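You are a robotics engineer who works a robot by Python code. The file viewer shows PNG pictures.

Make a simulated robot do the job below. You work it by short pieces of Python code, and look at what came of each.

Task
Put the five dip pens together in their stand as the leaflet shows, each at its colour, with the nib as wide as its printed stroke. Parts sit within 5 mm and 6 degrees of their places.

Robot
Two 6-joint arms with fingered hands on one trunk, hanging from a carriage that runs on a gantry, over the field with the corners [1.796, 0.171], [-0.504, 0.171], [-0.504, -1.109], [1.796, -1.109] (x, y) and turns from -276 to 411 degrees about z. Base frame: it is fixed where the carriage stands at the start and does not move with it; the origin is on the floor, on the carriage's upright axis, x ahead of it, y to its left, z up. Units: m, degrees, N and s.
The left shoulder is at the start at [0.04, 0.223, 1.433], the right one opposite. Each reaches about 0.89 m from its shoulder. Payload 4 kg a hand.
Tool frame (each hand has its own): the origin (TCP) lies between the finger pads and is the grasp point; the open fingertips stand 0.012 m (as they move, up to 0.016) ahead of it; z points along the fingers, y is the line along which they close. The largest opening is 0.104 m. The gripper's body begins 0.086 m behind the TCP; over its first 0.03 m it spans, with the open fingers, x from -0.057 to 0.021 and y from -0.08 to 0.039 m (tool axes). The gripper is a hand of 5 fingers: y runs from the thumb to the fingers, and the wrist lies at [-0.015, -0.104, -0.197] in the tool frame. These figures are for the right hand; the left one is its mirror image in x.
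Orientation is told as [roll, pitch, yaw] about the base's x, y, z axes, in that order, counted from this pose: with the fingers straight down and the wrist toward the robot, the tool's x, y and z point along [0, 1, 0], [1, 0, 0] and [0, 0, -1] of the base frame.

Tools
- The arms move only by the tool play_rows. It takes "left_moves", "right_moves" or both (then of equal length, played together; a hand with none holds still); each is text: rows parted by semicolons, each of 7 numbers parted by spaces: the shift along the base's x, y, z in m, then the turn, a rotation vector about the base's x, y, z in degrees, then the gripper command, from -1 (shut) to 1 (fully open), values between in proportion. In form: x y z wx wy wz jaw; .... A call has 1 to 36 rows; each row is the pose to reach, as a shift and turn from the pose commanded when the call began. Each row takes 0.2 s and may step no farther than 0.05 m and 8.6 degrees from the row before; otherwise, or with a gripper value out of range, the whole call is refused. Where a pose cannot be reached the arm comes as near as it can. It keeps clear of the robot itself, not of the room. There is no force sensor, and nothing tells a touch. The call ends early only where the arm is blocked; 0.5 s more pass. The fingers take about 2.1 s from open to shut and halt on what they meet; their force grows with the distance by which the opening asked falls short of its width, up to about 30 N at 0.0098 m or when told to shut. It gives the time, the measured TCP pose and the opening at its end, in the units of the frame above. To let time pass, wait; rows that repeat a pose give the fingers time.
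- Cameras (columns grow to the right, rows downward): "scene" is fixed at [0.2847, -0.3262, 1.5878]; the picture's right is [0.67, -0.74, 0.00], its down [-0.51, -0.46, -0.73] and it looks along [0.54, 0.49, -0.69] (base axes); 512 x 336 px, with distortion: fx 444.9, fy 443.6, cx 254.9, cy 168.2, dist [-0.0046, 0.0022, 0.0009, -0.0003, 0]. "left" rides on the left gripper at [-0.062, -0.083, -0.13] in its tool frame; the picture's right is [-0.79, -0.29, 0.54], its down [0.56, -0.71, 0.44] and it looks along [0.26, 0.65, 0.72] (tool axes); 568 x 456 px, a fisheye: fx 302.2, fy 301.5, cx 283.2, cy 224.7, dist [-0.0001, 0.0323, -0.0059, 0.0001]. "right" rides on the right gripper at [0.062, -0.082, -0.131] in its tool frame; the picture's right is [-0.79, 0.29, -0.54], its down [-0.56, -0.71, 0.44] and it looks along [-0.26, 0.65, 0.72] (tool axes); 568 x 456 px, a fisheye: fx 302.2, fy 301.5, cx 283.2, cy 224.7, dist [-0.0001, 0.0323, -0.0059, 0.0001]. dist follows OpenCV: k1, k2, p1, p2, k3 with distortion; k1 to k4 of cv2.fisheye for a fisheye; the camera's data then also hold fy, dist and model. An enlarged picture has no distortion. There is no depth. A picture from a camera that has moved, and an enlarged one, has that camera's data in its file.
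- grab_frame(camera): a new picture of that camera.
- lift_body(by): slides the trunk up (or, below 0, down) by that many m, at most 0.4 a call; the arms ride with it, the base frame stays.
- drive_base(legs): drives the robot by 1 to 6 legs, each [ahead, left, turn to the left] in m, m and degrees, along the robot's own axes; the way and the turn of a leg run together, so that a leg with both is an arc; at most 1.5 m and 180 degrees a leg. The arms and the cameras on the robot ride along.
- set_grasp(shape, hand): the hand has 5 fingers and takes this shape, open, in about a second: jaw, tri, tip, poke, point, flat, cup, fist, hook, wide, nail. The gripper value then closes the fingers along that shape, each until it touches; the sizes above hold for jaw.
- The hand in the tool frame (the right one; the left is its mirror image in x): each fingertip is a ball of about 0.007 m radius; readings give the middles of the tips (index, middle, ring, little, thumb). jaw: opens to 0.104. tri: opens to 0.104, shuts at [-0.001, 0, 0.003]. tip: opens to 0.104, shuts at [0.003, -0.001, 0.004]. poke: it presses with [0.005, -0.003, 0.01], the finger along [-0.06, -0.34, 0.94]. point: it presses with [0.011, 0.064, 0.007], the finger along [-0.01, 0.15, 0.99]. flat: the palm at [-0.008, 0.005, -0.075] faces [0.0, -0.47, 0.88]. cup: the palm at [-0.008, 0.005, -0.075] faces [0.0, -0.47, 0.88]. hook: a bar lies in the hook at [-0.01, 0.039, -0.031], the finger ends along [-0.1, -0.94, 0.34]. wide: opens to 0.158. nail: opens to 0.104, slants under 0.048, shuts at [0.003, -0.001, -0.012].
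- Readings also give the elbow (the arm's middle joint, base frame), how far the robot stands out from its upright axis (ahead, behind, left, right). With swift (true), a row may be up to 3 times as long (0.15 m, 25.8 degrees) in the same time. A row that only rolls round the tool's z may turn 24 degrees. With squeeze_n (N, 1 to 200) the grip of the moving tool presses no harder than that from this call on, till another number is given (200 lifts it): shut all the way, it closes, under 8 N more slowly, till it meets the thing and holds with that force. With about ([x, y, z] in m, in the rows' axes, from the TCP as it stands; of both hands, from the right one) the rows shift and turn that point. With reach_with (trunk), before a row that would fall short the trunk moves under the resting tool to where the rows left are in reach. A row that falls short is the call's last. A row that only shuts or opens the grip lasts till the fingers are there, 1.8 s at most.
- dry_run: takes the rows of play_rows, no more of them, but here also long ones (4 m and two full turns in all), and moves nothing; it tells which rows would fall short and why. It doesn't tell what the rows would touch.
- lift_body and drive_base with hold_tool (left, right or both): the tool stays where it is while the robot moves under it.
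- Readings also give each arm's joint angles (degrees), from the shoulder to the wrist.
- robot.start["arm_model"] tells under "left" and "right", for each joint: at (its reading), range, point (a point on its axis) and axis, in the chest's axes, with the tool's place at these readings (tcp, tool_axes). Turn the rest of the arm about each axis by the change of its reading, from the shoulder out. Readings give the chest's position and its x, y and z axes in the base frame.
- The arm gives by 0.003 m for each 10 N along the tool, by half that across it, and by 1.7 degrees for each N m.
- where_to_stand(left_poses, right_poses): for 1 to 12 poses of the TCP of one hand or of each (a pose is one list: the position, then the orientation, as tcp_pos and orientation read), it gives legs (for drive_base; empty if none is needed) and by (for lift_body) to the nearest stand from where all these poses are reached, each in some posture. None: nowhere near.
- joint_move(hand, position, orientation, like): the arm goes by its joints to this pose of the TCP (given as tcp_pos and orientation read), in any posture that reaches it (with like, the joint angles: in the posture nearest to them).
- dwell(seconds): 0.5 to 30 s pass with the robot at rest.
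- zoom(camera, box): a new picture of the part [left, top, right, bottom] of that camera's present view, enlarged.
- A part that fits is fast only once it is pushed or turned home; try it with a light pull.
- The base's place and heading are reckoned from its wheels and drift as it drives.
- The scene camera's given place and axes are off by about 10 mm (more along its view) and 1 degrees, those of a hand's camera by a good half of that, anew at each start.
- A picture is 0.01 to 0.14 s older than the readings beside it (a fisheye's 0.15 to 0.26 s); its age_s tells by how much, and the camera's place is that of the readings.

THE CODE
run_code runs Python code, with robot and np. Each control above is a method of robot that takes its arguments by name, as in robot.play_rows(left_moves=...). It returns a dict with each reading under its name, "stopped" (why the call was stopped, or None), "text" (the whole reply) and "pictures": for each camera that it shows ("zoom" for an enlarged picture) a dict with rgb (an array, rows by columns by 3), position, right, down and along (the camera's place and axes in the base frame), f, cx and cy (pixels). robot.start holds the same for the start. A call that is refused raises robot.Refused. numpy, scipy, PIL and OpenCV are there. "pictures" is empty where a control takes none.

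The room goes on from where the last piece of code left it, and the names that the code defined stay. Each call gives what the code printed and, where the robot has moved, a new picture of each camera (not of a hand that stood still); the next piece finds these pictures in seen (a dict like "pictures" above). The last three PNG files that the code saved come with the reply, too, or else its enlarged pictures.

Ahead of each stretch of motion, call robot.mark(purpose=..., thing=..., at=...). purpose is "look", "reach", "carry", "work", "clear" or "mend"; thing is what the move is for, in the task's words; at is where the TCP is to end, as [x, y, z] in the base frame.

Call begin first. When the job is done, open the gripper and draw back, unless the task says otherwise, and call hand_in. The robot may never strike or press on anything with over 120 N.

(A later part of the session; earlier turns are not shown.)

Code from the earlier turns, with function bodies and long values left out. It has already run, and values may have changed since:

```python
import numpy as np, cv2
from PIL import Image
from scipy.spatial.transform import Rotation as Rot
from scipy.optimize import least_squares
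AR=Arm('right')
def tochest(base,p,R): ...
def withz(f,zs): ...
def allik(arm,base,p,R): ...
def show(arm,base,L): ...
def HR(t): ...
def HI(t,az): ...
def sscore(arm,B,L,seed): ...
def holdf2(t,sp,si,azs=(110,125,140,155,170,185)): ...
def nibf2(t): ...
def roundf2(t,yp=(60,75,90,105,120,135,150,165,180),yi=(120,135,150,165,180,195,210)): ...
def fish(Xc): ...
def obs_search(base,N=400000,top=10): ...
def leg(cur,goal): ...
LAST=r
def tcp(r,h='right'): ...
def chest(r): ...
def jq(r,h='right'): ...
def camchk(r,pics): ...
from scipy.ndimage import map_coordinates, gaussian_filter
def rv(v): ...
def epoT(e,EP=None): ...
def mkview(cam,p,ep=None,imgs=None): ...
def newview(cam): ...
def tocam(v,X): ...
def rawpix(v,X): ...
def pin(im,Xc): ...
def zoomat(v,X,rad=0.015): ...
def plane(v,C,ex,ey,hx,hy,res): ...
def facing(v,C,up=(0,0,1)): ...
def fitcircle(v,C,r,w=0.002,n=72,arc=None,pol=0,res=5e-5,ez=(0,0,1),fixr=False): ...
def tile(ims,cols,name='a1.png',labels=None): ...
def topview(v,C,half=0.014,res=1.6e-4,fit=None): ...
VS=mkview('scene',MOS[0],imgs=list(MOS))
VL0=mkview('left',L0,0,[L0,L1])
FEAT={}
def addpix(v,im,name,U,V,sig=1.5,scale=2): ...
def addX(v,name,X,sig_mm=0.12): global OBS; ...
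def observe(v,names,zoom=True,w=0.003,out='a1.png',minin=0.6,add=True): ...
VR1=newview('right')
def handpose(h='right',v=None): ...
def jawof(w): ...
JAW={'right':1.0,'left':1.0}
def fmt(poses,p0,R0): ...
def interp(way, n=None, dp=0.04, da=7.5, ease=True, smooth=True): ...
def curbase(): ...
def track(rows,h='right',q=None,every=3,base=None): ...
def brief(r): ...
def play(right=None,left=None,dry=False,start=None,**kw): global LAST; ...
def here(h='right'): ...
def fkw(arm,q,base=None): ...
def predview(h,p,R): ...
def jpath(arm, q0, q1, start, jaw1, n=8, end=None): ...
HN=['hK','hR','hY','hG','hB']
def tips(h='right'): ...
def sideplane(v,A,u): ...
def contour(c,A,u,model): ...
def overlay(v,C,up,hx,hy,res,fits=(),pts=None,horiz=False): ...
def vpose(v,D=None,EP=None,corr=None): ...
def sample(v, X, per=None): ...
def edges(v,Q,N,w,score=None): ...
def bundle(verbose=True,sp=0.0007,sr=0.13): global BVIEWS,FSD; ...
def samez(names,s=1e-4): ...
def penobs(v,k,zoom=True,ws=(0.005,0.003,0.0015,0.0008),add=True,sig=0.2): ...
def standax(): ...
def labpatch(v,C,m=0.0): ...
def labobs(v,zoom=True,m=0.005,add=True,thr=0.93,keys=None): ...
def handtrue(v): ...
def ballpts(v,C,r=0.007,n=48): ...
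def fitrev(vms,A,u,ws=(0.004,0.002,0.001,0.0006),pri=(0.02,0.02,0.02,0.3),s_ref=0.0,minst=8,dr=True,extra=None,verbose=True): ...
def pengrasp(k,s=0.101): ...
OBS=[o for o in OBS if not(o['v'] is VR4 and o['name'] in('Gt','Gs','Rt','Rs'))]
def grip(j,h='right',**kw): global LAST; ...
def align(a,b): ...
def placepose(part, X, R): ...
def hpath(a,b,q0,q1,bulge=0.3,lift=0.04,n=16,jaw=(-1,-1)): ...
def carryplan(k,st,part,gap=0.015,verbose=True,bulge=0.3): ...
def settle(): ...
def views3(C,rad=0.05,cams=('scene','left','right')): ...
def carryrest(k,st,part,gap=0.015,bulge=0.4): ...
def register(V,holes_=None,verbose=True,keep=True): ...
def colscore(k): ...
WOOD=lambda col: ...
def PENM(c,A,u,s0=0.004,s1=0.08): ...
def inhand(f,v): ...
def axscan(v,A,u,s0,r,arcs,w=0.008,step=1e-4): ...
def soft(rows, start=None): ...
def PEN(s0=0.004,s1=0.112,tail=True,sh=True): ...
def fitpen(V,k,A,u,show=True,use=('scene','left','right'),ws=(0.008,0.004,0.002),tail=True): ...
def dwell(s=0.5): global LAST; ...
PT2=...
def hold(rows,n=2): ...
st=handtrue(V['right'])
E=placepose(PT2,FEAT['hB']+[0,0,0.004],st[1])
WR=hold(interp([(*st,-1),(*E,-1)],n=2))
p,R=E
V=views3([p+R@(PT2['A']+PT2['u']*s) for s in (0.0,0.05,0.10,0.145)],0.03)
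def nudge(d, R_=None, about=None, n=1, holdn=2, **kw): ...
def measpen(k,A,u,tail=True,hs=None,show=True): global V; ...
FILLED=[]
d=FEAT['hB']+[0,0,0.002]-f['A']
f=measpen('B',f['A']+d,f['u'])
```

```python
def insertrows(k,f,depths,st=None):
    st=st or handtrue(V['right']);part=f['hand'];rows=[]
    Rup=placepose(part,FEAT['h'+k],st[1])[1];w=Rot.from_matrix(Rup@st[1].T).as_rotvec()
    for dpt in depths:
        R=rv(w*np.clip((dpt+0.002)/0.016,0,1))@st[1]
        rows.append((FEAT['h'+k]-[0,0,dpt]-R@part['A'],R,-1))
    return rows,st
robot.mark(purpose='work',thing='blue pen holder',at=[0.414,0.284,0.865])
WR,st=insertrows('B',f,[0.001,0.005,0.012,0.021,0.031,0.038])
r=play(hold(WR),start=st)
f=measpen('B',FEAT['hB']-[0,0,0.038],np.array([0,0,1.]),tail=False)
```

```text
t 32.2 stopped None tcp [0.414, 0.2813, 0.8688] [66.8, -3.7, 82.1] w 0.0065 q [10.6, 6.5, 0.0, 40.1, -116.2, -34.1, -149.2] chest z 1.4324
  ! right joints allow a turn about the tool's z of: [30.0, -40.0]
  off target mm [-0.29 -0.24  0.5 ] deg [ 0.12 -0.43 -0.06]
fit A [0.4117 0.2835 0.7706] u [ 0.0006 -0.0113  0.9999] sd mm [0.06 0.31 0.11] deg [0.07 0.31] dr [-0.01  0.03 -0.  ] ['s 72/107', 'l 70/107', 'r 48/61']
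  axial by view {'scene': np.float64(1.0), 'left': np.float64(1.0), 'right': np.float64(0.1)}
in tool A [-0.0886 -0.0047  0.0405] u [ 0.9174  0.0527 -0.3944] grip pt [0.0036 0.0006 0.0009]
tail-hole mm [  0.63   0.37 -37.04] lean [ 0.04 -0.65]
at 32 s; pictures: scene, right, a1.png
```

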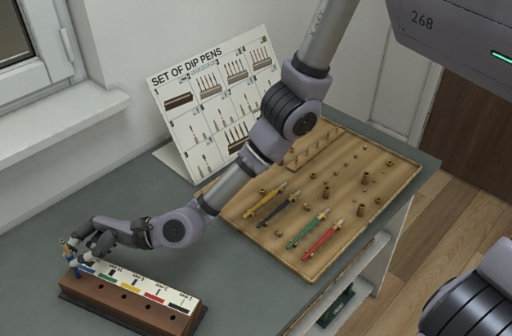

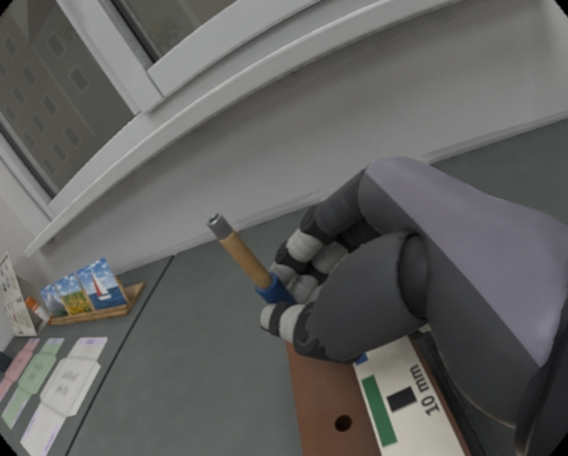

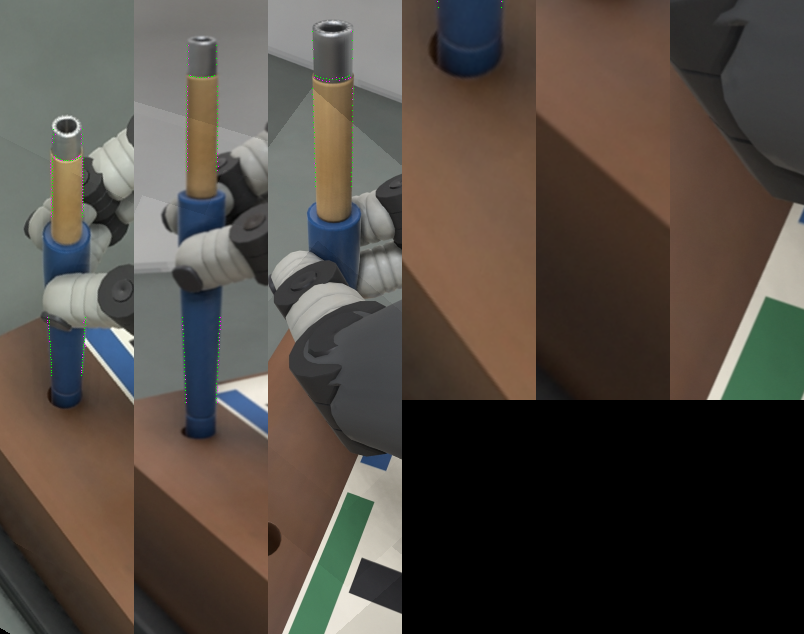

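```python
nudge([-0.0006,0,-0.006],n=2)
f=measpen('B',f['A']-[0,0,0.004],f['u'],tail=False)
print(handtrue(V['right'])[0])
```

```text
t 33.1 stopped None tcp [0.4124, 0.2838, 0.8669] [67.4, -3.9, 82.0] w 0.0066 q [11.4, 6.6, 0.0, 38.4, -117.9, -34.7, -147.2] chest z 1.4325
  ! right joints allow a turn about the tool's z of: [30.0, -30.0]
  off target mm [0.94 0.34 3.74] deg [ 0.16  0.25 -0.1 ]
fit A [0.4116 0.2826 0.769 ] u [-0.0187  0.0134  0.9997] sd mm [0.05 0.28 0.09] deg [0.06 0.28] dr [-0.03  0.03  0.  ] ['s 80/107', 'l 98/107', 'r 61/61']
  axial by view {'scene': np.float64(3.0), 'left': np.float64(2.3), 'right': np.float64(2.5)}
in tool A [-0.0897 -0.0072  0.0383] u [ 0.9274  0.0782 -0.3658] grip pt [0.0035 0.0006 0.0015]
tail-hole mm [  0.49  -0.45 -38.52] lean [-1.07  0.77]
[0.4124 0.2831 0.8668]
at 33 s; pictures: scene, a1.png
```

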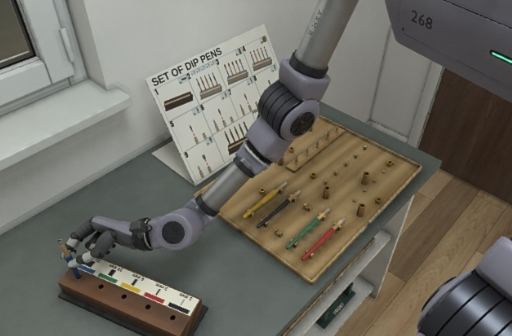

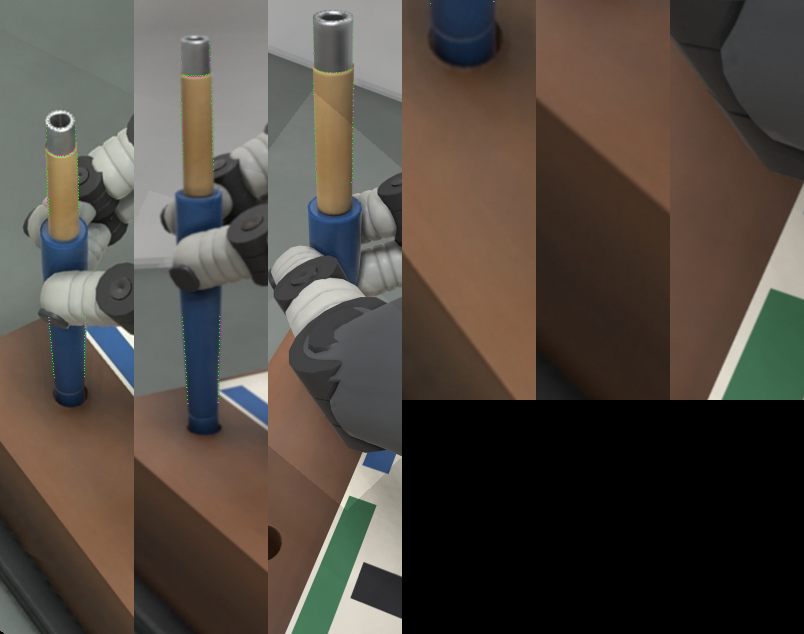

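```python
print(FEAT['b1'],FEAT['c1'])
nudge([0.0003,0,0.0065],n=2)
f=measpen('B',f['A']+[0,0,0.001],f['u'],tail=False)
print(handtrue(V['right'])[0])
```

```text
[0.364  0.3048 0.7662] [0.3746 0.3024 0.8066]
t 34.0 stopped None tcp [0.4144, 0.2829, 0.8699] [66.7, -3.6, 82.2] w 0.0066 q [10.5, 6.6, 0.0, 40.5, -115.7, -33.9, -149.8] chest z 1.4324
  ! right joints allow a turn about the tool's z of: [30.0, -40.0]
  off target mm [-0.07 -0.35 -4.18] deg [-0.27 -0.41  0.11]
fit A [0.4119 0.2839 0.7696] u [-0.0039 -0.0052  1.    ] sd mm [0.07 0.3  0.1 ] deg [0.07 0.3 ] dr [ 0.02 -0.02  0.02] ['s 67/107', 'l 35/107', 'r 60/61']
  axial by view {'scene': np.float64(0.8), 'left': np.float64(-0.4), 'right': np.float64(0.0)}
in tool A [-0.0898 -0.0051  0.0411] u [ 0.9184  0.0577 -0.3915] grip pt [0.0025 0.0007 0.0018]
tail-hole mm [  0.82   0.84 -37.91] lean [-0.22 -0.3 ]
[0.414  0.2824 0.8685]
at 34 s; pictures: scene, a1.png
```

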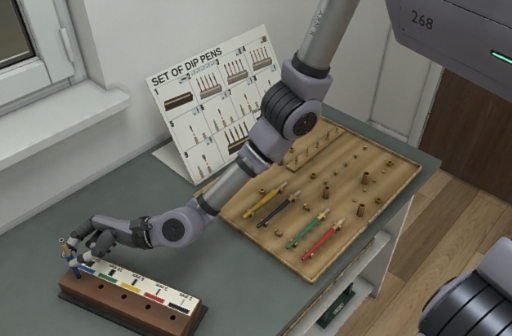

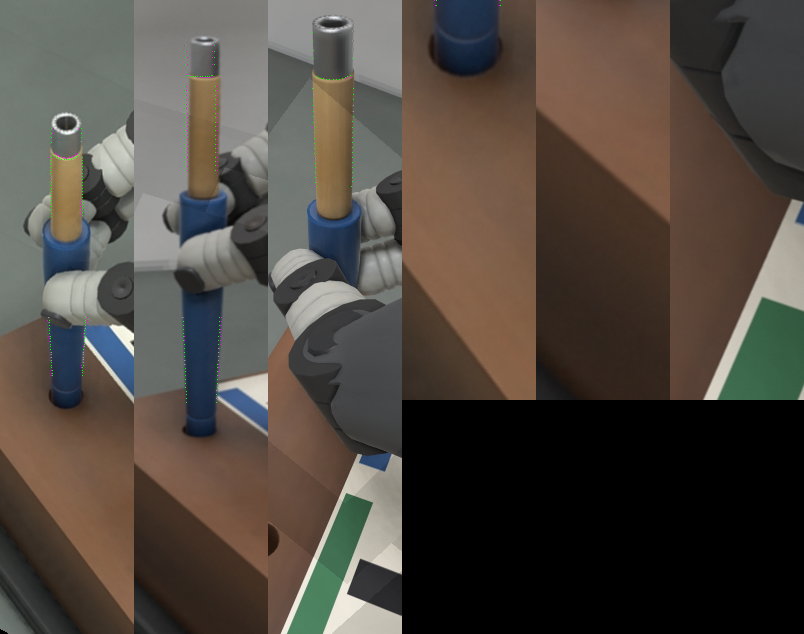

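```python
nudge([-0.0003,0,0.0025],n=1)
f=measpen('B',f['A']+[0,0,0.001],f['u'],tail=False,show=False)
print(handtrue(V['right'])[0]);Image.new('RGB',(8,8)).save('a1.png')
```

```text
t 34.7 stopped None tcp [0.4145, 0.2825, 0.8712] [66.9, -3.6, 82.2] w 0.0066 q [10.3, 6.5, 0.0, 41.2, -115.1, -33.7, -150.5] chest z 1.4324
  ! right joints allow a turn about the tool's z of: [30.0, -40.0]
  off target mm [ 1.   -0.75  0.08] deg [0.15 0.08 0.08]
fit A [0.4115 0.2834 0.7725] u [ 0.0017 -0.0087  1.    ] sd mm [0.06 0.28 0.08] deg [0.06 0.27] dr [-0.03  0.02  0.02] ['s 69/107', 'l 100/107', 'r 60/61']
  axial by view {'scene': np.float64(2.5), 'left': np.float64(1.8), 'right': np.float64(1.9)}
in tool A [-0.0896 -0.0052  0.0414] u [ 0.9171  0.0575 -0.3946] grip pt [0.0026 0.0005 0.0017]
tail-hole mm [  0.41   0.32 -35.07] lean [ 0.1 -0.5]
[0.4142 0.2817 0.8712]
at 35 s; pictures: scene, a1.png
```

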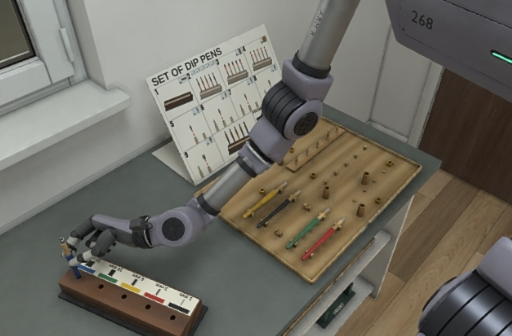

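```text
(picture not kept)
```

```python
ims=[]
for v,k in ((VR1,'hK'),(VL0,'hB'),(VL0,'hG')):
    C=FEAT[k];im=plane(v,C,[1,0,0],[0,1,0],0.008,0.008,4e-5).astype(np.float32)
    im=gaussian_filter(im,(3,3,0));im=((im/45).clip(0,1)**0.8*255).astype(np.uint8);c=vpose(v)[0]
    for dep,col in ((0.038,(0,255,0)),(0.044,(0,255,255))):
        a=np.linspace(0,2*np.pi,90);P=C+np.c_[0.00527*np.cos(a),0.00527*np.sin(a),-dep+0*a]
        q=c+(P-c)*((C[2]-c[2])/(P[:,2]-c[2]))[:,None]-C
        i=((q[:,0]+0.008)/4e-5).astype(int);j=((0.008-q[:,1])/4e-5).astype(int);ok=(i>=0)&(j>=0)&(i<399)&(j<399)
        for di in (0,1):
            for dj in (0,1): im[j[ok]+dj,i[ok]+di]=col
    ims.append(im)
tile(ims,3)
```

```text
at 35 s; pictures: a1.png
```

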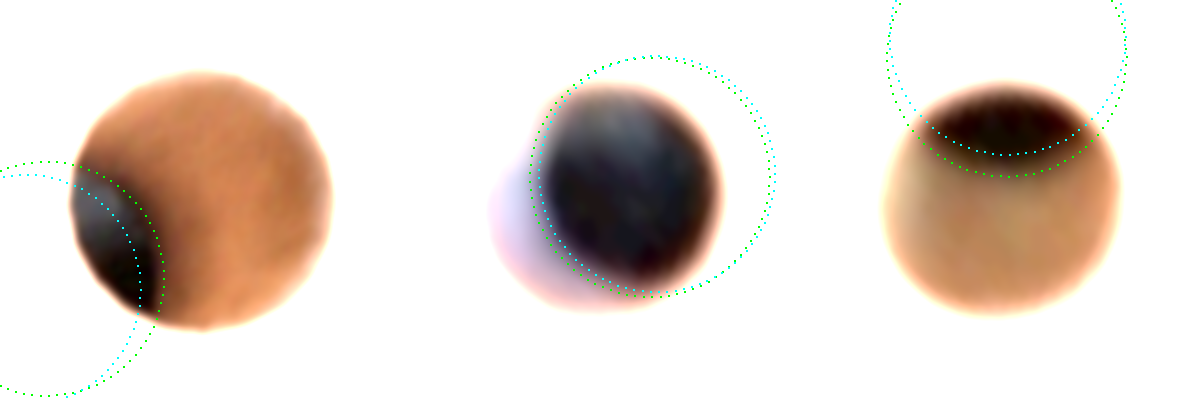

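```python
st=handpose()
WR=[(st[0]+[0,0,-z],st[1],-1) for z in (0.004,0.008,0.011)]
r=play(hold(WR),start=st)
f=measpen('B',f['A']-[0,0,0.004],f['u'],tail=False)
print(handtrue(V['right'])[0])
```

```text
t 35.9 stopped None tcp [0.4116, 0.2841, 0.8675] [67.4, -3.9, 82.0] w 0.0067 q [11.7, 6.6, 0.0, 38.0, -118.2, -34.8, -146.8] chest z 1.4325
  ! right joints allow a turn about the tool's z of: [30.0, -30.0]
  off target mm [-2.93  2.66  6.26] deg [ 0.17  0.59 -0.18]
fit A [0.4114 0.2824 0.7686] u [-0.0223  0.0177  0.9996] sd mm [0.05 0.3  0.1 ] deg [0.06 0.29] dr [-0.01  0.    0.02] ['s 76/107', 'l 92/107', 'r 48/61']
  axial by view {'scene': np.float64(0.7), 'left': np.float64(0.2), 'right': np.float64(-0.1)}
in tool A [-0.0897 -0.0076  0.0374] u [ 0.9296  0.0806 -0.3597] grip pt [0.0038 0.0005 0.0012]
tail-hole mm [  0.28  -0.66 -38.9 ] lean [-1.28  1.02]
[0.4117 0.2836 0.8661]
at 36 s; pictures: scene, right, a1.png
```

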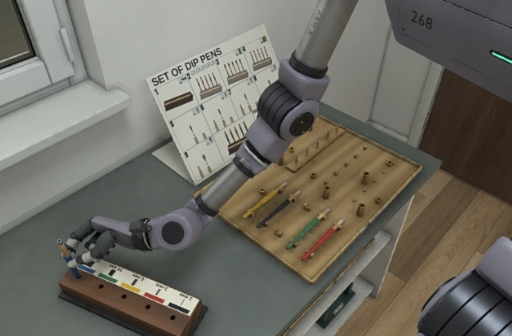

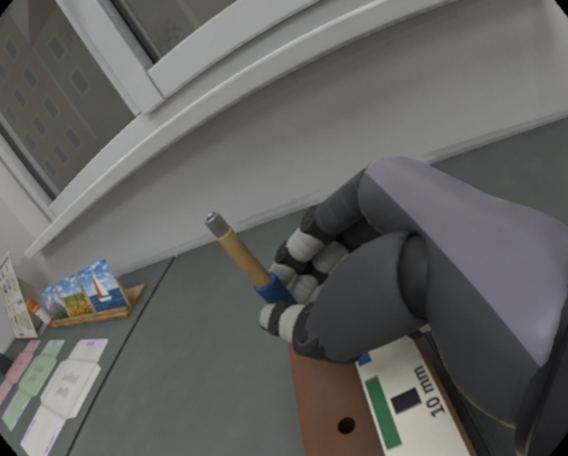

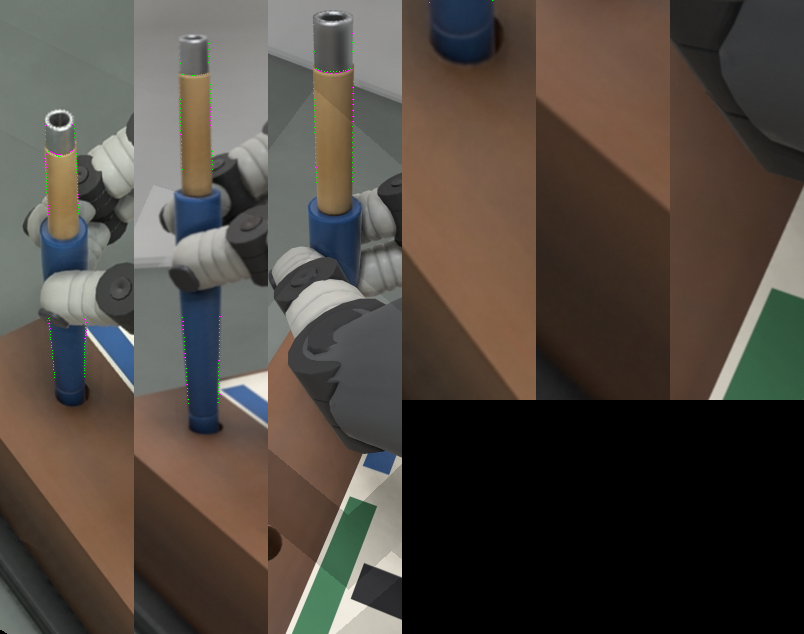

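```python
st=handpose()
WR=[(st[0]+[0,0,z],st[1],-1) for z in (0.006,0.0105)]
r=play(hold(WR),start=st)
f=measpen('B',f['A']+[0,0,0.002],f['u'],tail=False,show=False)
print(handtrue(V['right'])[0]);Image.new('RGB',(8,8)).save('a1.png')
```

```text
t 36.8 stopped None tcp [0.4147, 0.2828, 0.8715] [66.7, -3.6, 82.2] w 0.0067 q [10.2, 6.5, 0.0, 41.3, -115.0, -33.7, -150.6] chest z 1.4324
  ! right joints allow a turn about the tool's z of: [30.0, -40.0]
  off target mm [ 3.51 -1.91 -5.45] deg [-0.26 -0.61  0.1 ]
fit A [0.4115 0.2834 0.7722] u [ 0.0039 -0.0068  1.    ] sd mm [0.06 0.29 0.1 ] deg [0.07 0.28] dr [-0.02  0.02  0.02] ['s 72/107', 'l 90/107', 'r 60/61']
  axial by view {'scene': np.float64(1.8), 'left': np.float64(1.5), 'right': np.float64(1.7)}
in tool A [-0.0898 -0.0052  0.0419] u [ 0.9161  0.0572 -0.3968] grip pt [0.0023 0.0005 0.002 ]
tail-hole mm [  0.35   0.29 -35.3 ] lean [ 0.22 -0.39]
[0.4145 0.2819 0.8713]
at 37 s; pictures: scene, right, a1.png
```

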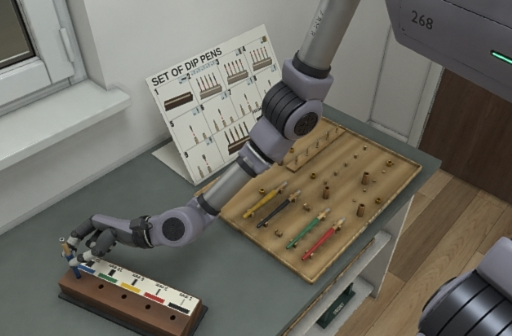

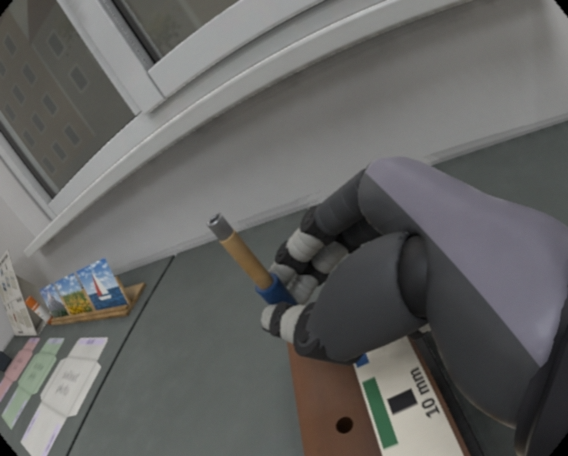

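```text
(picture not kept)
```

```python
robot.mark(purpose='carry',thing='blue pen holder',at=[0.414,0.282,0.868])
st=handpose();e=st[0]+[-0.0002,0,-0.0034]
r=play([(e,st[1],-1)],start=st)
robot.mark(purpose='clear',thing='blue pen holder',at=[0.46,0.275,0.89])
r=grip(jawof(0.030))
FILLED=['hB']
def backplan(k,st,bulge=0.4,w=0.024):
    P,Rg=pengrasp(k);z=st[1][:,2].copy();z[2]=0;z/=np.linalg.norm(z)
    a=(st[0]-z*0.04+[0,0,0.018],st[1]);b=(P+[-0.004,0.002,0.04],Rg)
    q0=AR.ik(*tochest(curbase(),*a),jq(LAST))[0];q1=AR.ik(*tochest(curbase(),*b),np.array([-48,25,116,60,-60,-118.]))[0]
    W=hpath(a,b,q0,q1,bulge,lift=0.04,jaw=(JAW['right'],jawof(w)))
    W=[(p,R,JAW['right'] if i<3 else jawof(w)) for i,(p,R,j) in enumerate(W)]
    first=[(st[0]-z*0.012+[0,0,0.003],st[1],JAW['right']),(*a,JAW['right'])]
    return first,interp(W,dp=0.042,da=7.8)+[(P+[0,0,0.02],Rg,jawof(w)),(P+[0,0,0.006],Rg,jawof(w)),(P,Rg,jawof(w))]
st=handpose()
first,rest=backplan('G',st);track(first+rest)
```

```text
t 37.3 stopped None tcp [0.4126, 0.2841, 0.8694] [66.8, -3.7, 82.1] w 0.0067 q [10.9, 6.6, 0.0, 39.8, -116.2, -34.0, -149.1] chest z 1.4324
  ! right joints allow a turn about the tool's z of: [30.0, -40.0]
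  off target mm [-2.32  0.71  1.05] deg [-0.02  0.06 -0.1 ]
t 38.7 stopped None tcp [0.4128, 0.2841, 0.8694] [66.9, -3.7, 82.2] w 0.0312 q [10.8, 6.6, 0.0, 39.9, -116.2, -34.0, -149.1] chest z 1.4324
  ! right joints allow a turn about the tool's z of: [30.0, -40.0]
  tips [[0.0078, 0.0213, 0.0028], [-0.0099, 0.0216, 0.0038], [-0.0001, -0.0229, 0.0032]]
   2 [0.463 0.276 0.888] [  -0.    6.   57. -104.  -34. -159.] 0.0 0.047 elb [0.9  0.08 1.09] w [0.63 0.14 0.95]
   5 [0.517 0.274 0.895] [  -7.    2.   68.  -87.  -40. -157.] 0.0 0.053 elb [0.93 0.04 1.09] w [0.66 0.11 0.96]
   8 [0.576 0.265 0.899] [ -14.   -2.   81.  -70.  -46. -156.] 0.0 0.06 elb [0.97 0.01 1.09] w [0.69 0.1  0.99]
   11 [0.635 0.249 0.899] [ -21.   -6.   94.  -54.  -54. -154.] 0.0 0.069 elb [ 1.   -0.02  1.1 ] w [0.72 0.09 1.03]
   14 [0.693 0.222 0.893] [ -27.   -9.  107.  -37.  -62. -151.] 0.0 0.081 elb [ 1.03 -0.04  1.12] w [0.75 0.09 1.06]
   17 [0.747 0.184 0.881] [ -34.   -8.  118.  -19.  -71. -144.] 0.0 0.086 elb [ 1.07 -0.05  1.13] w [0.79 0.09 1.08]
   20 [0.796 0.137 0.864] [ -41.   -3.  125.    3.  -76. -131.] 0.0 0.078 elb [ 1.11 -0.02  1.15] w [0.83 0.11 1.08]
   23 [0.842 0.082 0.841] [ -47.    7.  125.   29.  -72. -120.] 0.0 0.073 elb [1.15 0.03 1.18] w [0.87 0.13 1.06]
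   26 [0.875 0.036 0.822] [ -50.   14.  120.   53.  -66. -118.] 0.0 0.075 elb [1.17 0.07 1.2 ] w [0.91 0.14 1.02]
   29 [0.879 0.034 0.782] [ -46.   12.  111.   53.  -64. -124.] 0.0001 0.08 elb [1.15 0.05 1.18] w [0.91 0.14 0.98]
track right 30 rows: min sv 0.045 margin 12 err 0.0001 max dq 11
at 39 s; pictures: scene, right
```

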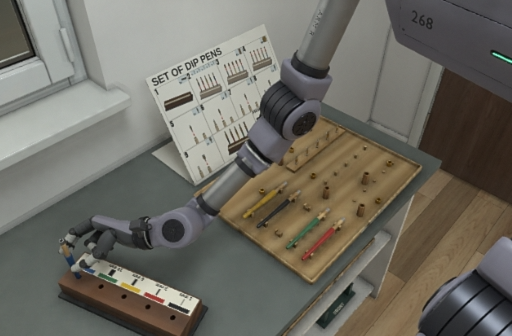

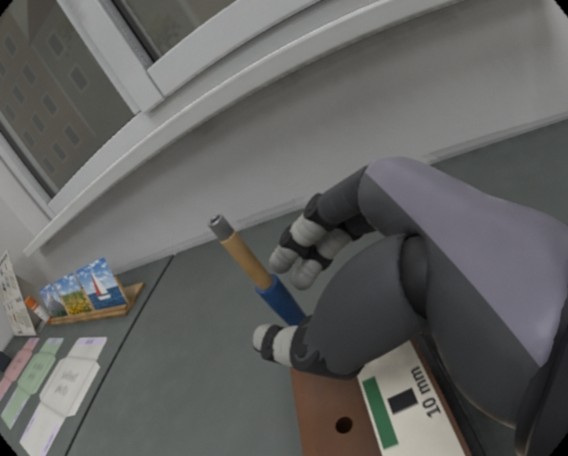

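```python
def pnp(v,sp=0.0008,sr=0.13,prior=None):
    ob=[o for o in OBS if o['v'] is v];c0=np.zeros(6) if prior is None else prior
    if not ob: v['corr']=c0.copy();return 0,0
    Dd=np.array([o['d'] for o in ob]);sg=np.array([o['sig'] for o in ob]);F=np.array([FEAT[o['name']] for o in ob])
    def res(c):
        t,R=vpose(v,corr=c);Xc=(F-t)@R;Xc/=np.linalg.norm(Xc,axis=1)[:,None]
        r=(np.cross(Xc,Dd)/sg[:,None]).ravel();r=np.sign(r)*2*np.sqrt(np.log1p((r/2)**2)+0.02*r*r/4)
        return np.r_[r,(c-c0)/np.r_[[np.radians(sr)]*3,[sp]*3]]
    v['corr']=least_squares(res,v.get('corr',c0),x_scale=1e-3).x
    e=[np.linalg.norm(np.cross(tocam(v,FEAT[o['name']]),o['d']))*1e3 for o in ob];return len(ob),round(float(max(e)),2)
def register(V,holes_=None,verbose=True,others=()):
    global OBS,lastL
    out=[]
    for c,v in V.items():
        if c=='scene': continue
        pr=None
        if c=='left' and lastL is not None and lastL['ep']==v['ep'] and np.linalg.norm(lastL['pos']-v['pos'])<0.006:
            t,R=vpose(lastL);t0,R0=vpose(v,corr=np.zeros(6));pr=np.r_[Rot.from_matrix(R@R0.T).as_rotvec(),t-t0];v['corr']=pr.copy()
        observe(v,list(holes_ if holes_ is not None else [h for h in HN if h not in FILLED])+list(others),out=None,minin=0.8,w=0.004);labobs(v)
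        out.append((c,)+(pnp(v,0.0004,0.06,pr) if pr is not None else pnp(v)))
        v['obs']=[o for o in OBS if o['v'] is v];OBS=[o for o in OBS if o['v'] is not v]
    if 'left' in V: lastL=V['left']
    print('  registered',out)
def regright(others=()):
    settle();v=newview('right');register({'right':v},others=others);return v
def checkpen(k):
    v=newview('scene');f,im=penobs(v,k,add=False);d=f['A']+f['u']*f['ends'][1]-FEAT[k+'s'];print(k,'moved mm',(d*1e3).round(1));return im
tile([checkpen(k) for k in 'GRK'],1)
v=regright();st=handtrue(v);print(st[0],handpose()[0])
first,rest=backplan('G',st)
r=play(first,start=st) if False else None
robot.mark(purpose='clear',thing='blue pen holder',at=first[-1][0].tolist())
def playsplit(parts,st,**kw):
    # several stretches of one path, each under its own mark
    for mk,rows in parts:
        if mk: robot.mark(purpose=mk[0],thing=mk[1],at=[float(x) for x in (mk[2] if len(mk)>2 else rows[-1][0])])
        for i in range(0,len(rows),36):
            r=play(rows[i:i+36],start=st,**kw);st=rows[i:i+36][-1][:2]
            if r['stopped']: return r
    return r
r=playsplit([(('clear','blue pen holder'),first),(('reach','green pen holder'),hold(rest,1))],st)
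```

```text
G moved mm [-0.2  0.2 -0. ]
R moved mm [ 0.1 -0.2  0. ]
K moved mm [-0.  -0.1 -0. ]
  registered [('right', 1, 0.02)]
[0.4136 0.2827 0.8685] [0.4127 0.2829 0.869 ]
t 39.7 stopped None tcp [0.4531, 0.2761, 0.8872] [67.3, -3.5, 82.1] w 0.0306 q [1.0, 6.7, 0.0, 55.3, -107.4, -32.6, -158.6] chest z 1.4324
  ! right joints allow a turn about the tool's z of: [20.0, -50.0]
  off target mm [ 0.77 -1.57 -0.85] deg [-0.17  0.35  0.23]
t 45.7 stopped None tcp [0.8789, 0.0348, 0.7836] [-14.5, 0.2, -88.9] w 0.0229 q [-46.2, 11.6, 0.0, 110.8, 52.5, -64.9, -123.9] chest z 1.4324
  ! right joints allow a turn about the tool's z of: [80.0, -60.0]
  off target mm [-1.18 -1.24  0.42] deg [ 0.18 -0.59  0.14]
at 46 s; pictures: scene, right, a1.png
```

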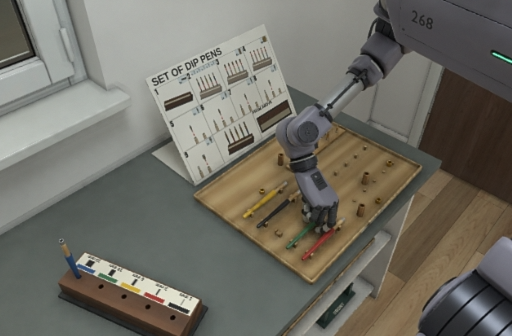

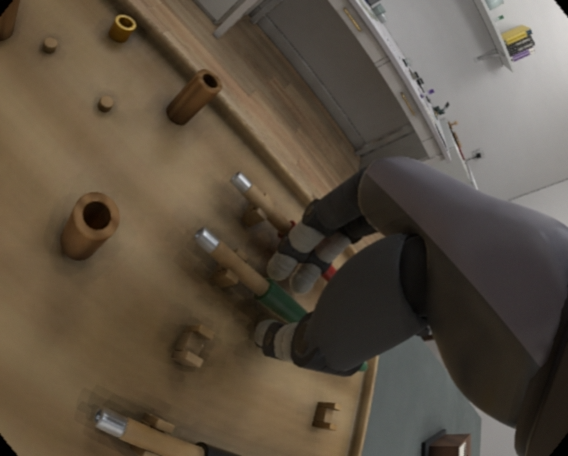

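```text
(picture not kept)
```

```python
def checkgrasp(k):
    v=regright(others=['G3','G5','F5'])
    p,R=handtrue(v);P,Rg=pengrasp(k);print('off grasp mm',((p-P)*1e3).round(1))
    u=FEAT[k+'s']-FEAT[k+'t'];u/=np.linalg.norm(u);zoomat(v,p,0.04)
    T=tips()[[0,1,4]];print(T)
    tile([overlay(v,p,-R[:,2],0.04,0.03,2e-4,pts=np.concatenate([ballpts(v,c) for c in p+T@R.T]+[contour(vpose(v)[0],FEAT[k+'t'],u,PEN())[0]]))],1)
    return v
vg=checkgrasp('G')
```

```text
registered [('right', 3, 0.07)]
off grasp mm [-1.  -1.1  0.3]
[[ 0.0081  0.0173  0.0048]
 [-0.0085  0.019   0.0049]
 [ 0.0013 -0.0218  0.0036]]
at 46 s; pictures: scene, a1.png
```

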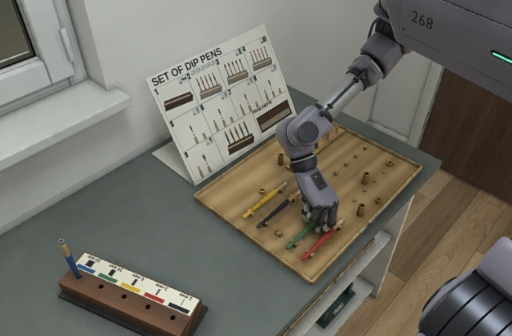

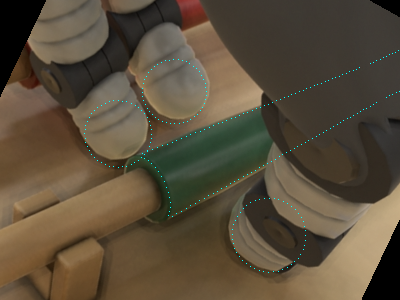

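```python
PTE=dict(A=np.array([-0.0905,-0.0075,0.0375]),u=np.array([0.930,0.082,-0.358]));PTE['u']/=np.linalg.norm(PTE['u'])
NAME={'B':'blue','G':'green','Y':'yellow','R':'red','K':'black'}
def takepen(k,v):
    st=handtrue(v);P,Rg=pengrasp(k);P=P+[-0.0008,0,0]
    if np.abs(P-st[0])[1:].max()>0.0007:
        r=play([(P,st[1],JAW['right']),(P,st[1],-1)],start=st);st=(P,st[1])
    else: r=grip(-1)
    assert 0.004<r['right_gripper_width']<0.014,'grip'
    WR=hold(carryplan(k,st,PTE,gap=0.010,verbose=False,bulge=0.4));track(WR,every=0)
    r=playsplit([(('carry',NAME[k]+' pen holder'),WR)],st)
    p,R=WR[-1][:2]
    return measpen(k,p+R@PTE['A'],R@PTE['u'],hs=[h for h in HN if h not in FILLED])
for k in 'GYRK':
    st_=pengrasp(k);rows=carryplan(k,st_,PTE,gap=0.01,verbose=False,bulge=0.4)
    E=placepose(PTE,FEAT['h'+k]-[0,0,0.0385],rows[-1][1]);q=track(rows+[(*E,-1)],every=0,q=AR.ik(*tochest(curbase(),*st_),jq(LAST))[0]);print(k,q.round())
f=takepen('G',vg)
```

```text
track right 29 rows: min sv 0.048 margin 4 err 0.0000 max dq 16
G [   5.    3.   46. -121.  -36. -148.]
track right 29 rows: min sv 0.049 margin 4 err 0.0001 max dq 15
Y [  -1.   -1.   53. -125.  -36. -149.]
track right 30 rows: min sv 0.050 margin 0 err 0.0433 max dq 13
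R [  -7.   -4.   59. -131.  -35. -148.]
track right 30 rows: min sv 0.048 margin 7 err 0.0001 max dq 13
K [ -12.   -7.   63. -139.  -33. -145.]
t 47.4 stopped None tcp [0.8791, 0.0346, 0.7827] [-14.6, 0.1, -88.8] w 0.0047 q [-46.1, 11.8, 0.0, 110.8, 52.7, -64.9, -123.9] chest z 1.4324
  ! right joints allow a turn about the tool's z of: [80.0, -60.0]
  off target mm [ 1.88 -0.29  1.13] deg [-0.03  0.17  0.08]
track right 30 rows: min sv 0.048 margin 4 err 0.0000 max dq 10
t 49.8 stopped None tcp [0.7618, 0.1509, 0.8827] [-7.1, 47.4, -59.0] w 0.0051 q [-37.2, -9.3, 0.0, 123.2, -9.9, -74.3, -143.4] chest z 1.4324
  ! right hand out of reach, approached as far as the arm can: row 10 (row 10: the arm would meet the robot's body; short by 0.015 m and 5.0 degrees)
  ! right joints allow a turn about the tool's z of: [100.0, 0.0]
  off target mm [328.45 -81.45 -32.12] deg [-90.64  30.3  -85.65]
  registered [('left', 9, 0.06), ('right', 5, 0.13)]
fit A [0.433  0.2388 0.8027] u [-0.0233 -0.0253  0.9994] sd mm [ 2.57 11.43  3.13] deg [ 2.49 11.04] dr [0.01 0.01 0.  ] ['s 5/182', 'l 16/182', 'r 0/82']
  axial by view {'scene': np.float64(4.1), 'left': np.float64(-5.2), 'right': np.float64(-7.0)}
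in tool A [-0.2043 -0.1078  0.2627] u [-0.1173 -0.7287 -0.6748] grip pt [-0.2161 -0.1811  0.1949]
tail-hole mm [ 2.96  8.35 -4.79] lean [-1.34 -1.45]
at 50 s; pictures: scene, right, a1.png
```

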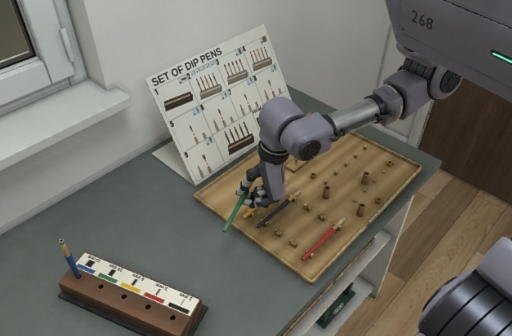

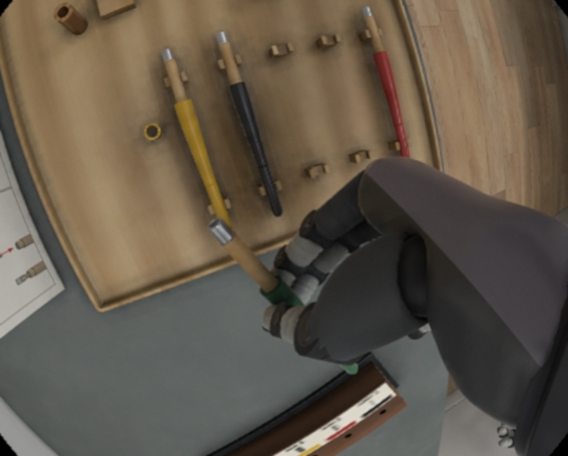

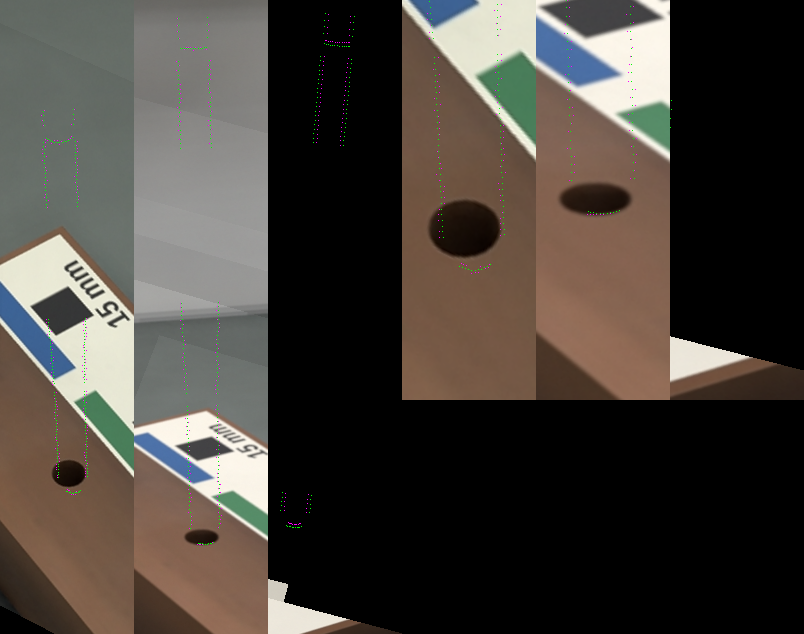

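```python
print(tips()[[0,1,4]])
from scipy.interpolate import PchipInterpolator
def jspline(Qs,start,end,jaws,n=24,arm=None):
    arm=arm or AR;Qs=np.array(Qs,float);S=np.r_[0,np.cumsum(np.linalg.norm(np.diff(Qs,axis=0),axis=1))];S/=S[-1]
    ss=np.linspace(0,1,n+1);W=[fkw(arm,q) for q in PchipInterpolator(S,Qs)(ss)];out=[]
    d0=start[0]-W[0][0];r0=Rot.from_matrix(start[1]@W[0][1].T).as_rotvec();d1=end[0]-W[-1][0];r1=Rot.from_matrix(end[1]@W[-1][1].T).as_rotvec()
    for s,(p,R) in zip(ss,W): out.append((p+d0*(1-s)+d1*s,rv(r0*(1-s)+r1*s)@R,jaws[0]+(jaws[1]-jaws[0])*min(1,max(0,(s-0.15)*2))))
    return out
def ikw(pose,seed,arm=None): return (arm or AR).ik(*tochest(curbase(),*pose[:2]),np.array(seed,float))[0]
def reachok(rows,st,h='right'):
    for i in range(0,len(rows),36):
        d=robot.dry_run(**{h+'_moves':fmt(rows[i:i+36],*st)})
        if not d['text'].startswith('every row'): print('DRY:',d['text'][:400]);return False
        return True
def playsplit(parts,st,check=True,**kw):
    allr=[x for mk,rows in parts for x in rows]
    if check: assert reachok(allr[:36],st),'not in reach'
    for mk,rows in parts:
        if mk: robot.mark(purpose=mk[0],thing=mk[1],at=[float(x) for x in (mk[2] if len(mk)>2 else rows[-1][0])])
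        for i in range(0,len(rows),36):
            r=play(rows[i:i+36],start=st,**kw);st=rows[i:i+36][-1][:2]
            assert not r['stopped'] and 'out of reach' not in r['text'],'fell short'
    return r
def brief(r):
    print('t',r['clock'],'stopped',r['stopped'],'tcp',r['right_tcp_pos'],r['right_orientation'],'w',r['right_gripper_width'],'q',r['right_joint angles'],'z',r['chest position'][2])
    keys=set(robot.start)|{'text'}
    for l in r['text'].split('\n'):
        if l.split(':')[0] not in keys and 'joints allow' not in l: print('  !',l)
QM1=(-38,6,120,2,-68,-130);QM2=(-22,0,96,-52,-54,-150)
AZ={'B':172,'G':176,'Y':178,'R':181,'K':184}
def hoverpose(k,part,gap): return placepose(part,FEAT['h'+k]+[0,0,gap],HI(15,AZ[k]))
def carry2(k,st,part,gap=0.010,vias=(QM1,QM2),lift=True):
    up=(st[0]+[0,0,0.035],st[1]) if lift else st
    E=hoverpose(k,part,gap+0.010)
    W=jspline([ikw(up,jq(LAST))]+list(vias)+[ikw(E,[0,0,55,-125,-38,-150])],up,E,(-1,-1))
    pre=[(st[0]+[0,0,0.008],st[1],-1)] if lift else []
    return pre+interp(pre+W,dp=0.042,da=7.8)+[(E[0]-[0,0,0.010],E[1],-1)]
def showpath(rows,part,every=3):
    for p,R,j in rows[::every]: print('tcp',p.round(3),'tail',(p+R@part['A']).round(3),'head',(p+R@(part['A']+0.16*part['u'])).round(3))
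st=handtrue(V['right'])
WR=carry2('G',st,PTE,vias=((-31,0,113,-22,-65,-143),QM2),lift=False);track(WR);showpath(WR,PTE);print(reachok(WR,st))
```

```text
[[ 0.0082  0.0086  0.0052]
 [-0.0079  0.0109  0.0048]
 [ 0.0008 -0.0108  0.0037]]
   2 [0.726 0.233 0.891] [ -32.   -1.  115.  -20.  -66. -143.] 0.0 0.086 elb [ 1.07 -0.01  1.12] w [0.78 0.12 1.08]
   5 [0.681 0.279 0.906] [ -26.   -0.  103.  -39.  -59. -146.] 0.0 0.077 elb [1.04 0.01 1.11] w [0.75 0.12 1.05]
   8 [0.628 0.291 0.924] [ -20.   -0.   93.  -57.  -52. -151.] 0.0 0.067 elb [1.01 0.01 1.1 ] w [0.72 0.12 1.03]
   11 [0.563 0.283 0.937] [ -15.    0.   84.  -74.  -45. -156.] 0.0 0.059 elb [0.97 0.03 1.09] w [0.69 0.11 1.01]
   14 [0.498 0.261 0.939] [  -8.    1.   74.  -90.  -38. -161.] 0.0 0.052 elb [0.94 0.04 1.09] w [0.65 0.11 0.99]
   17 [0.442 0.235 0.929] [  -3.    3.   66. -104.  -31. -166.] 0.0 0.046 elb [0.91 0.06 1.09] w [0.62 0.11 0.98]
   19 [0.432 0.23  0.916] [  -1.    3.   62. -110.  -31. -163.] 0.0 0.046 elb [0.89 0.06 1.09] w [0.61 0.11 0.96]
track right 20 rows: min sv 0.045 margin 6 err 0.0000 max dq 6
tcp [0.753 0.171 0.884] tail [0.661 0.141 0.87 ] head [0.811 0.192 0.889]
tcp [0.71  0.255 0.895] tail [0.622 0.218 0.869] head [0.764 0.281 0.909]
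tcp [0.666 0.285 0.912] tail [0.59  0.244 0.865] head [0.712 0.315 0.941]
tcp [0.607 0.29  0.929] tail [0.548 0.25  0.862] head [0.642 0.319 0.972]
tcp [0.541 0.277 0.939] tail [0.502 0.245 0.855] head [0.563 0.3   0.992]
tcp [0.478 0.252 0.937] tail [0.459 0.236 0.842] head [0.485 0.264 0.997]
tcp [0.432 0.23  0.926] tail [0.43  0.23  0.827] head [0.43  0.23  0.987]
True
at 50 s; pictures: scene
```

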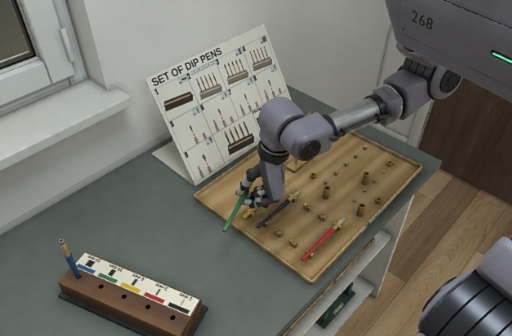

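```python
alt=dict(A=np.array([-0.0908,-0.0023,0.0406]),u=np.array([0.9218,0.03,-0.3864]))
for k in 'GYRK':
    for az in (176,184,192,198):
        o=[]
        for part,gap in ((PTE,0.015),(alt,0.004),(PTE,-0.0385)):
            E=placepose(part,FEAT['h'+k]+[0,0,gap],HI(15,az));q,e,sv,_=AR.ik(*tochest(curbase(),*E),np.array([0,0,55,-125,-38,-150.]));o.append('%s %.3f'%(np.round(q).astype(int),sv))
        print(k,az,*o)
```

```text
G 176 [  -1    3   63 -108  -31 -165] 0.046 [  -1    2   63 -103  -29 -168] 0.043 [   4    4   47 -123  -35 -146] 0.049
G 184 [  -2    8   65 -115  -22 -157] 0.037 [  -2    7   64 -109  -21 -161] 0.033 [   3    8   50 -133  -27 -136] 0.044
G 192 [  -3   13   66 -129  -15 -140] 0.029 [  -3   12   66 -123  -13 -145] 0.025 [   2   13   53 -149  -21 -120] 0.040
G 198 [  -3   18   69 -149   -9 -118] 0.024 [  -2   17   68 -146   -6 -119] 0.018 [   2   16   55 -164  -17 -102] 0.037
Y 176 [  -6   -3   68 -112  -33 -166] 0.051 [  -6   -3   68 -107  -31 -169] 0.048 [  -1   -1   53 -124  -37 -150] 0.054
Y 184 [  -7    2   70 -117  -25 -160] 0.041 [  -7    1   70 -111  -23 -165] 0.037 [  -3    3   56 -132  -29 -142] 0.049
Y 192 [  -8    7   72 -126  -17 -148] 0.033 [  -8    7   71 -120  -15 -154] 0.028 [  -3    8   59 -144  -22 -129] 0.044
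Y 198 [  -8   12   74 -140  -11 -132] 0.027 [  -8   11   73 -135   -9 -137] 0.022 [  -4   11   62 -159  -18 -114] 0.039
R 176 [ -10   -8   71 -118  -35 -165] 0.057 [ -10   -9   71 -114  -33 -168] 0.053 [  -5   -6   57 -127  -40 -151] 0.060
R 184 [ -12   -4   74 -122  -26 -161] 0.047 [ -12   -5   74 -117  -25 -165] 0.043 [  -7   -2   60 -134  -32 -145] 0.055
R 192 [ -13    1   77 -129  -18 -151] 0.038 [ -13    1   76 -123  -17 -157] 0.033 [  -8    2   64 -144  -24 -134] 0.048
R 198 [ -13    6   78 -139  -13 -139] 0.031 [ -13    5   77 -133  -11 -144] 0.026 [  -9    6   66 -156  -19 -122] 0.043
K 176 [ -15  -14   73 -126  -37 -163] 0.064 [ -15  -15   73 -122  -35 -165] 0.060 [  -9  -11   58 -132  -43 -151] 0.065
K 184 [ -17  -10   77 -130  -28 -159] 0.054 [ -16  -11   76 -125  -27 -162] 0.049 [ -11   -8   63 -138  -34 -146] 0.061
K 192 [ -17   -5   80 -136  -20 -151] 0.044 [ -17   -6   79 -130  -18 -155] 0.039 [ -13   -3   67 -147  -27 -137] 0.055
K 198 [ -18   -1   82 -144  -14 -141] 0.037 [ -17   -1   81 -138  -12 -146] 0.031 [ -13    0   69 -156  -21 -127] 0.049
at 50 s; pictures: none, as the robot has not moved
```

```python
AZ={'B':172,'G':183,'Y':187,'R':190,'K':194}
WR=hold(carry2('G',st,PTE,vias=((-31,0,113,-22,-65,-143),QM2),lift=False));track(WR,every=0)
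r=playsplit([(('carry','green pen holder'),WR)],st)
p,R=WR[-1][:2]
f=measpen('G',p+R@PTE['A'],R@PTE['u'],hs=[h for h in HN if h not in FILLED])
```

```text
track right 22 rows: min sv 0.037 margin 12 err 0.0000 max dq 7
t 54.3 stopped None tcp [0.4336, 0.2305, 0.916] [68.9, -4.8, 93.7] w 0.0055 q [-2.0, 7.4, 0.0, 63.5, -116.3, -23.2, -155.2] z 1.4324
  off target mm [ 1.17  0.03 -0.25] deg [ 0.21 -0.18  0.63]
  registered [('left', 8, 0.11), ('right', 2, 0.12)]
fit A [0.4281 0.2328 0.8153] u [ 0.0629 -0.0245  0.9977] sd mm [0.03 0.07 0.08] deg [0.03 0.06] dr [-0.06  0.02  0.01] ['s 111/182', 'l 128/182', 'r 67/82']
  axial by view {'scene': np.float64(-2.2), 'left': np.float64(-2.9), 'right': np.float64(-2.4)}
in tool A [-0.0909 -0.0052  0.041 ] u [ 0.9067  0.0555 -0.4181] grip pt [ 0.0002  0.0003 -0.001 ]
tail-hole mm [-1.9   2.32  7.83] lean [ 3.61 -1.4 ]
at 54 s; pictures: scene, right, a1.png
```

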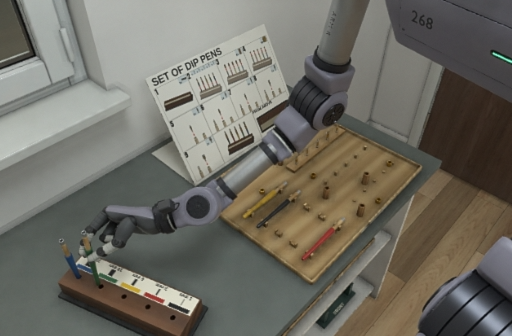

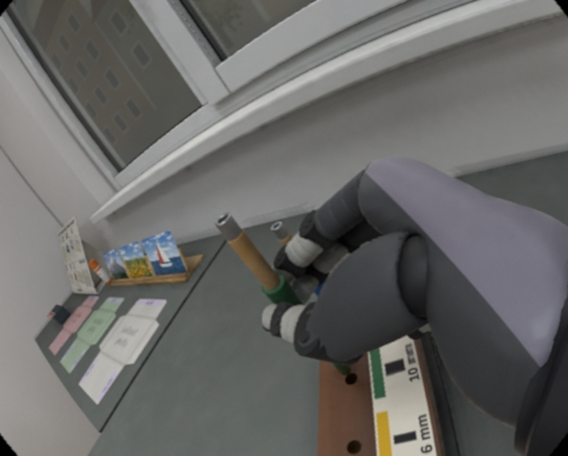

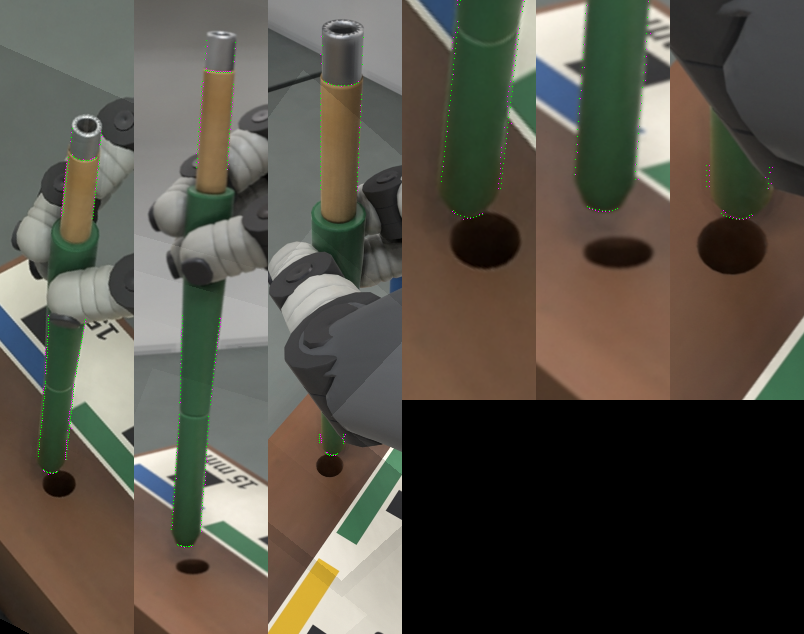

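```python
def rightpen(k,f,gap=0.0025):
    st=handtrue(V['right']);E=placepose(f['hand'],FEAT['h'+k]+[0,0,gap],st[1])
    WR=hold(interp([(*st,-1),(*E,-1)],n=2,ease=False));track(WR,every=0)
    playsplit([(None,WR)],st)
    return measpen(k,FEAT['h'+k]+[0,0,gap],np.array([0,0,1.]))
f=rightpen('G',f)
```

```text
track right 4 rows: min sv 0.033 margin 5 err 0.0000 max dq 6
t 55.2 stopped None tcp [0.4287, 0.2315, 0.91] [65.6, -3.1, 94.1] w 0.0055 q [-1.3, 6.4, 0.0, 63.8, -107.0, -21.2, -165.8] z 1.4324
  off target mm [-1.24 -1.05 -0.52] deg [-0.07  0.23  0.14]
  registered [('left', 7, 0.1), ('right', 1, 0.02)]
fit A [0.4291 0.2309 0.81  ] u [ 0.0062 -0.0048  1.    ] sd mm [0.03 0.07 0.09] deg [0.03 0.06] dr [-0.02  0.    0.02] ['s 77/182', 'l 146/182', 'r 67/82']
  axial by view {'scene': np.float64(1.5), 'left': np.float64(-3.6), 'right': np.float64(-0.1)}
in tool A [-0.0906 -0.005   0.0405] u [ 0.9059  0.0509 -0.4203] grip pt [ 0.0004  0.0001 -0.0017]
tail-hole mm [-0.95  0.39  2.54] lean [ 0.36 -0.28]
at 55 s; pictures: scene, right, a1.png
```

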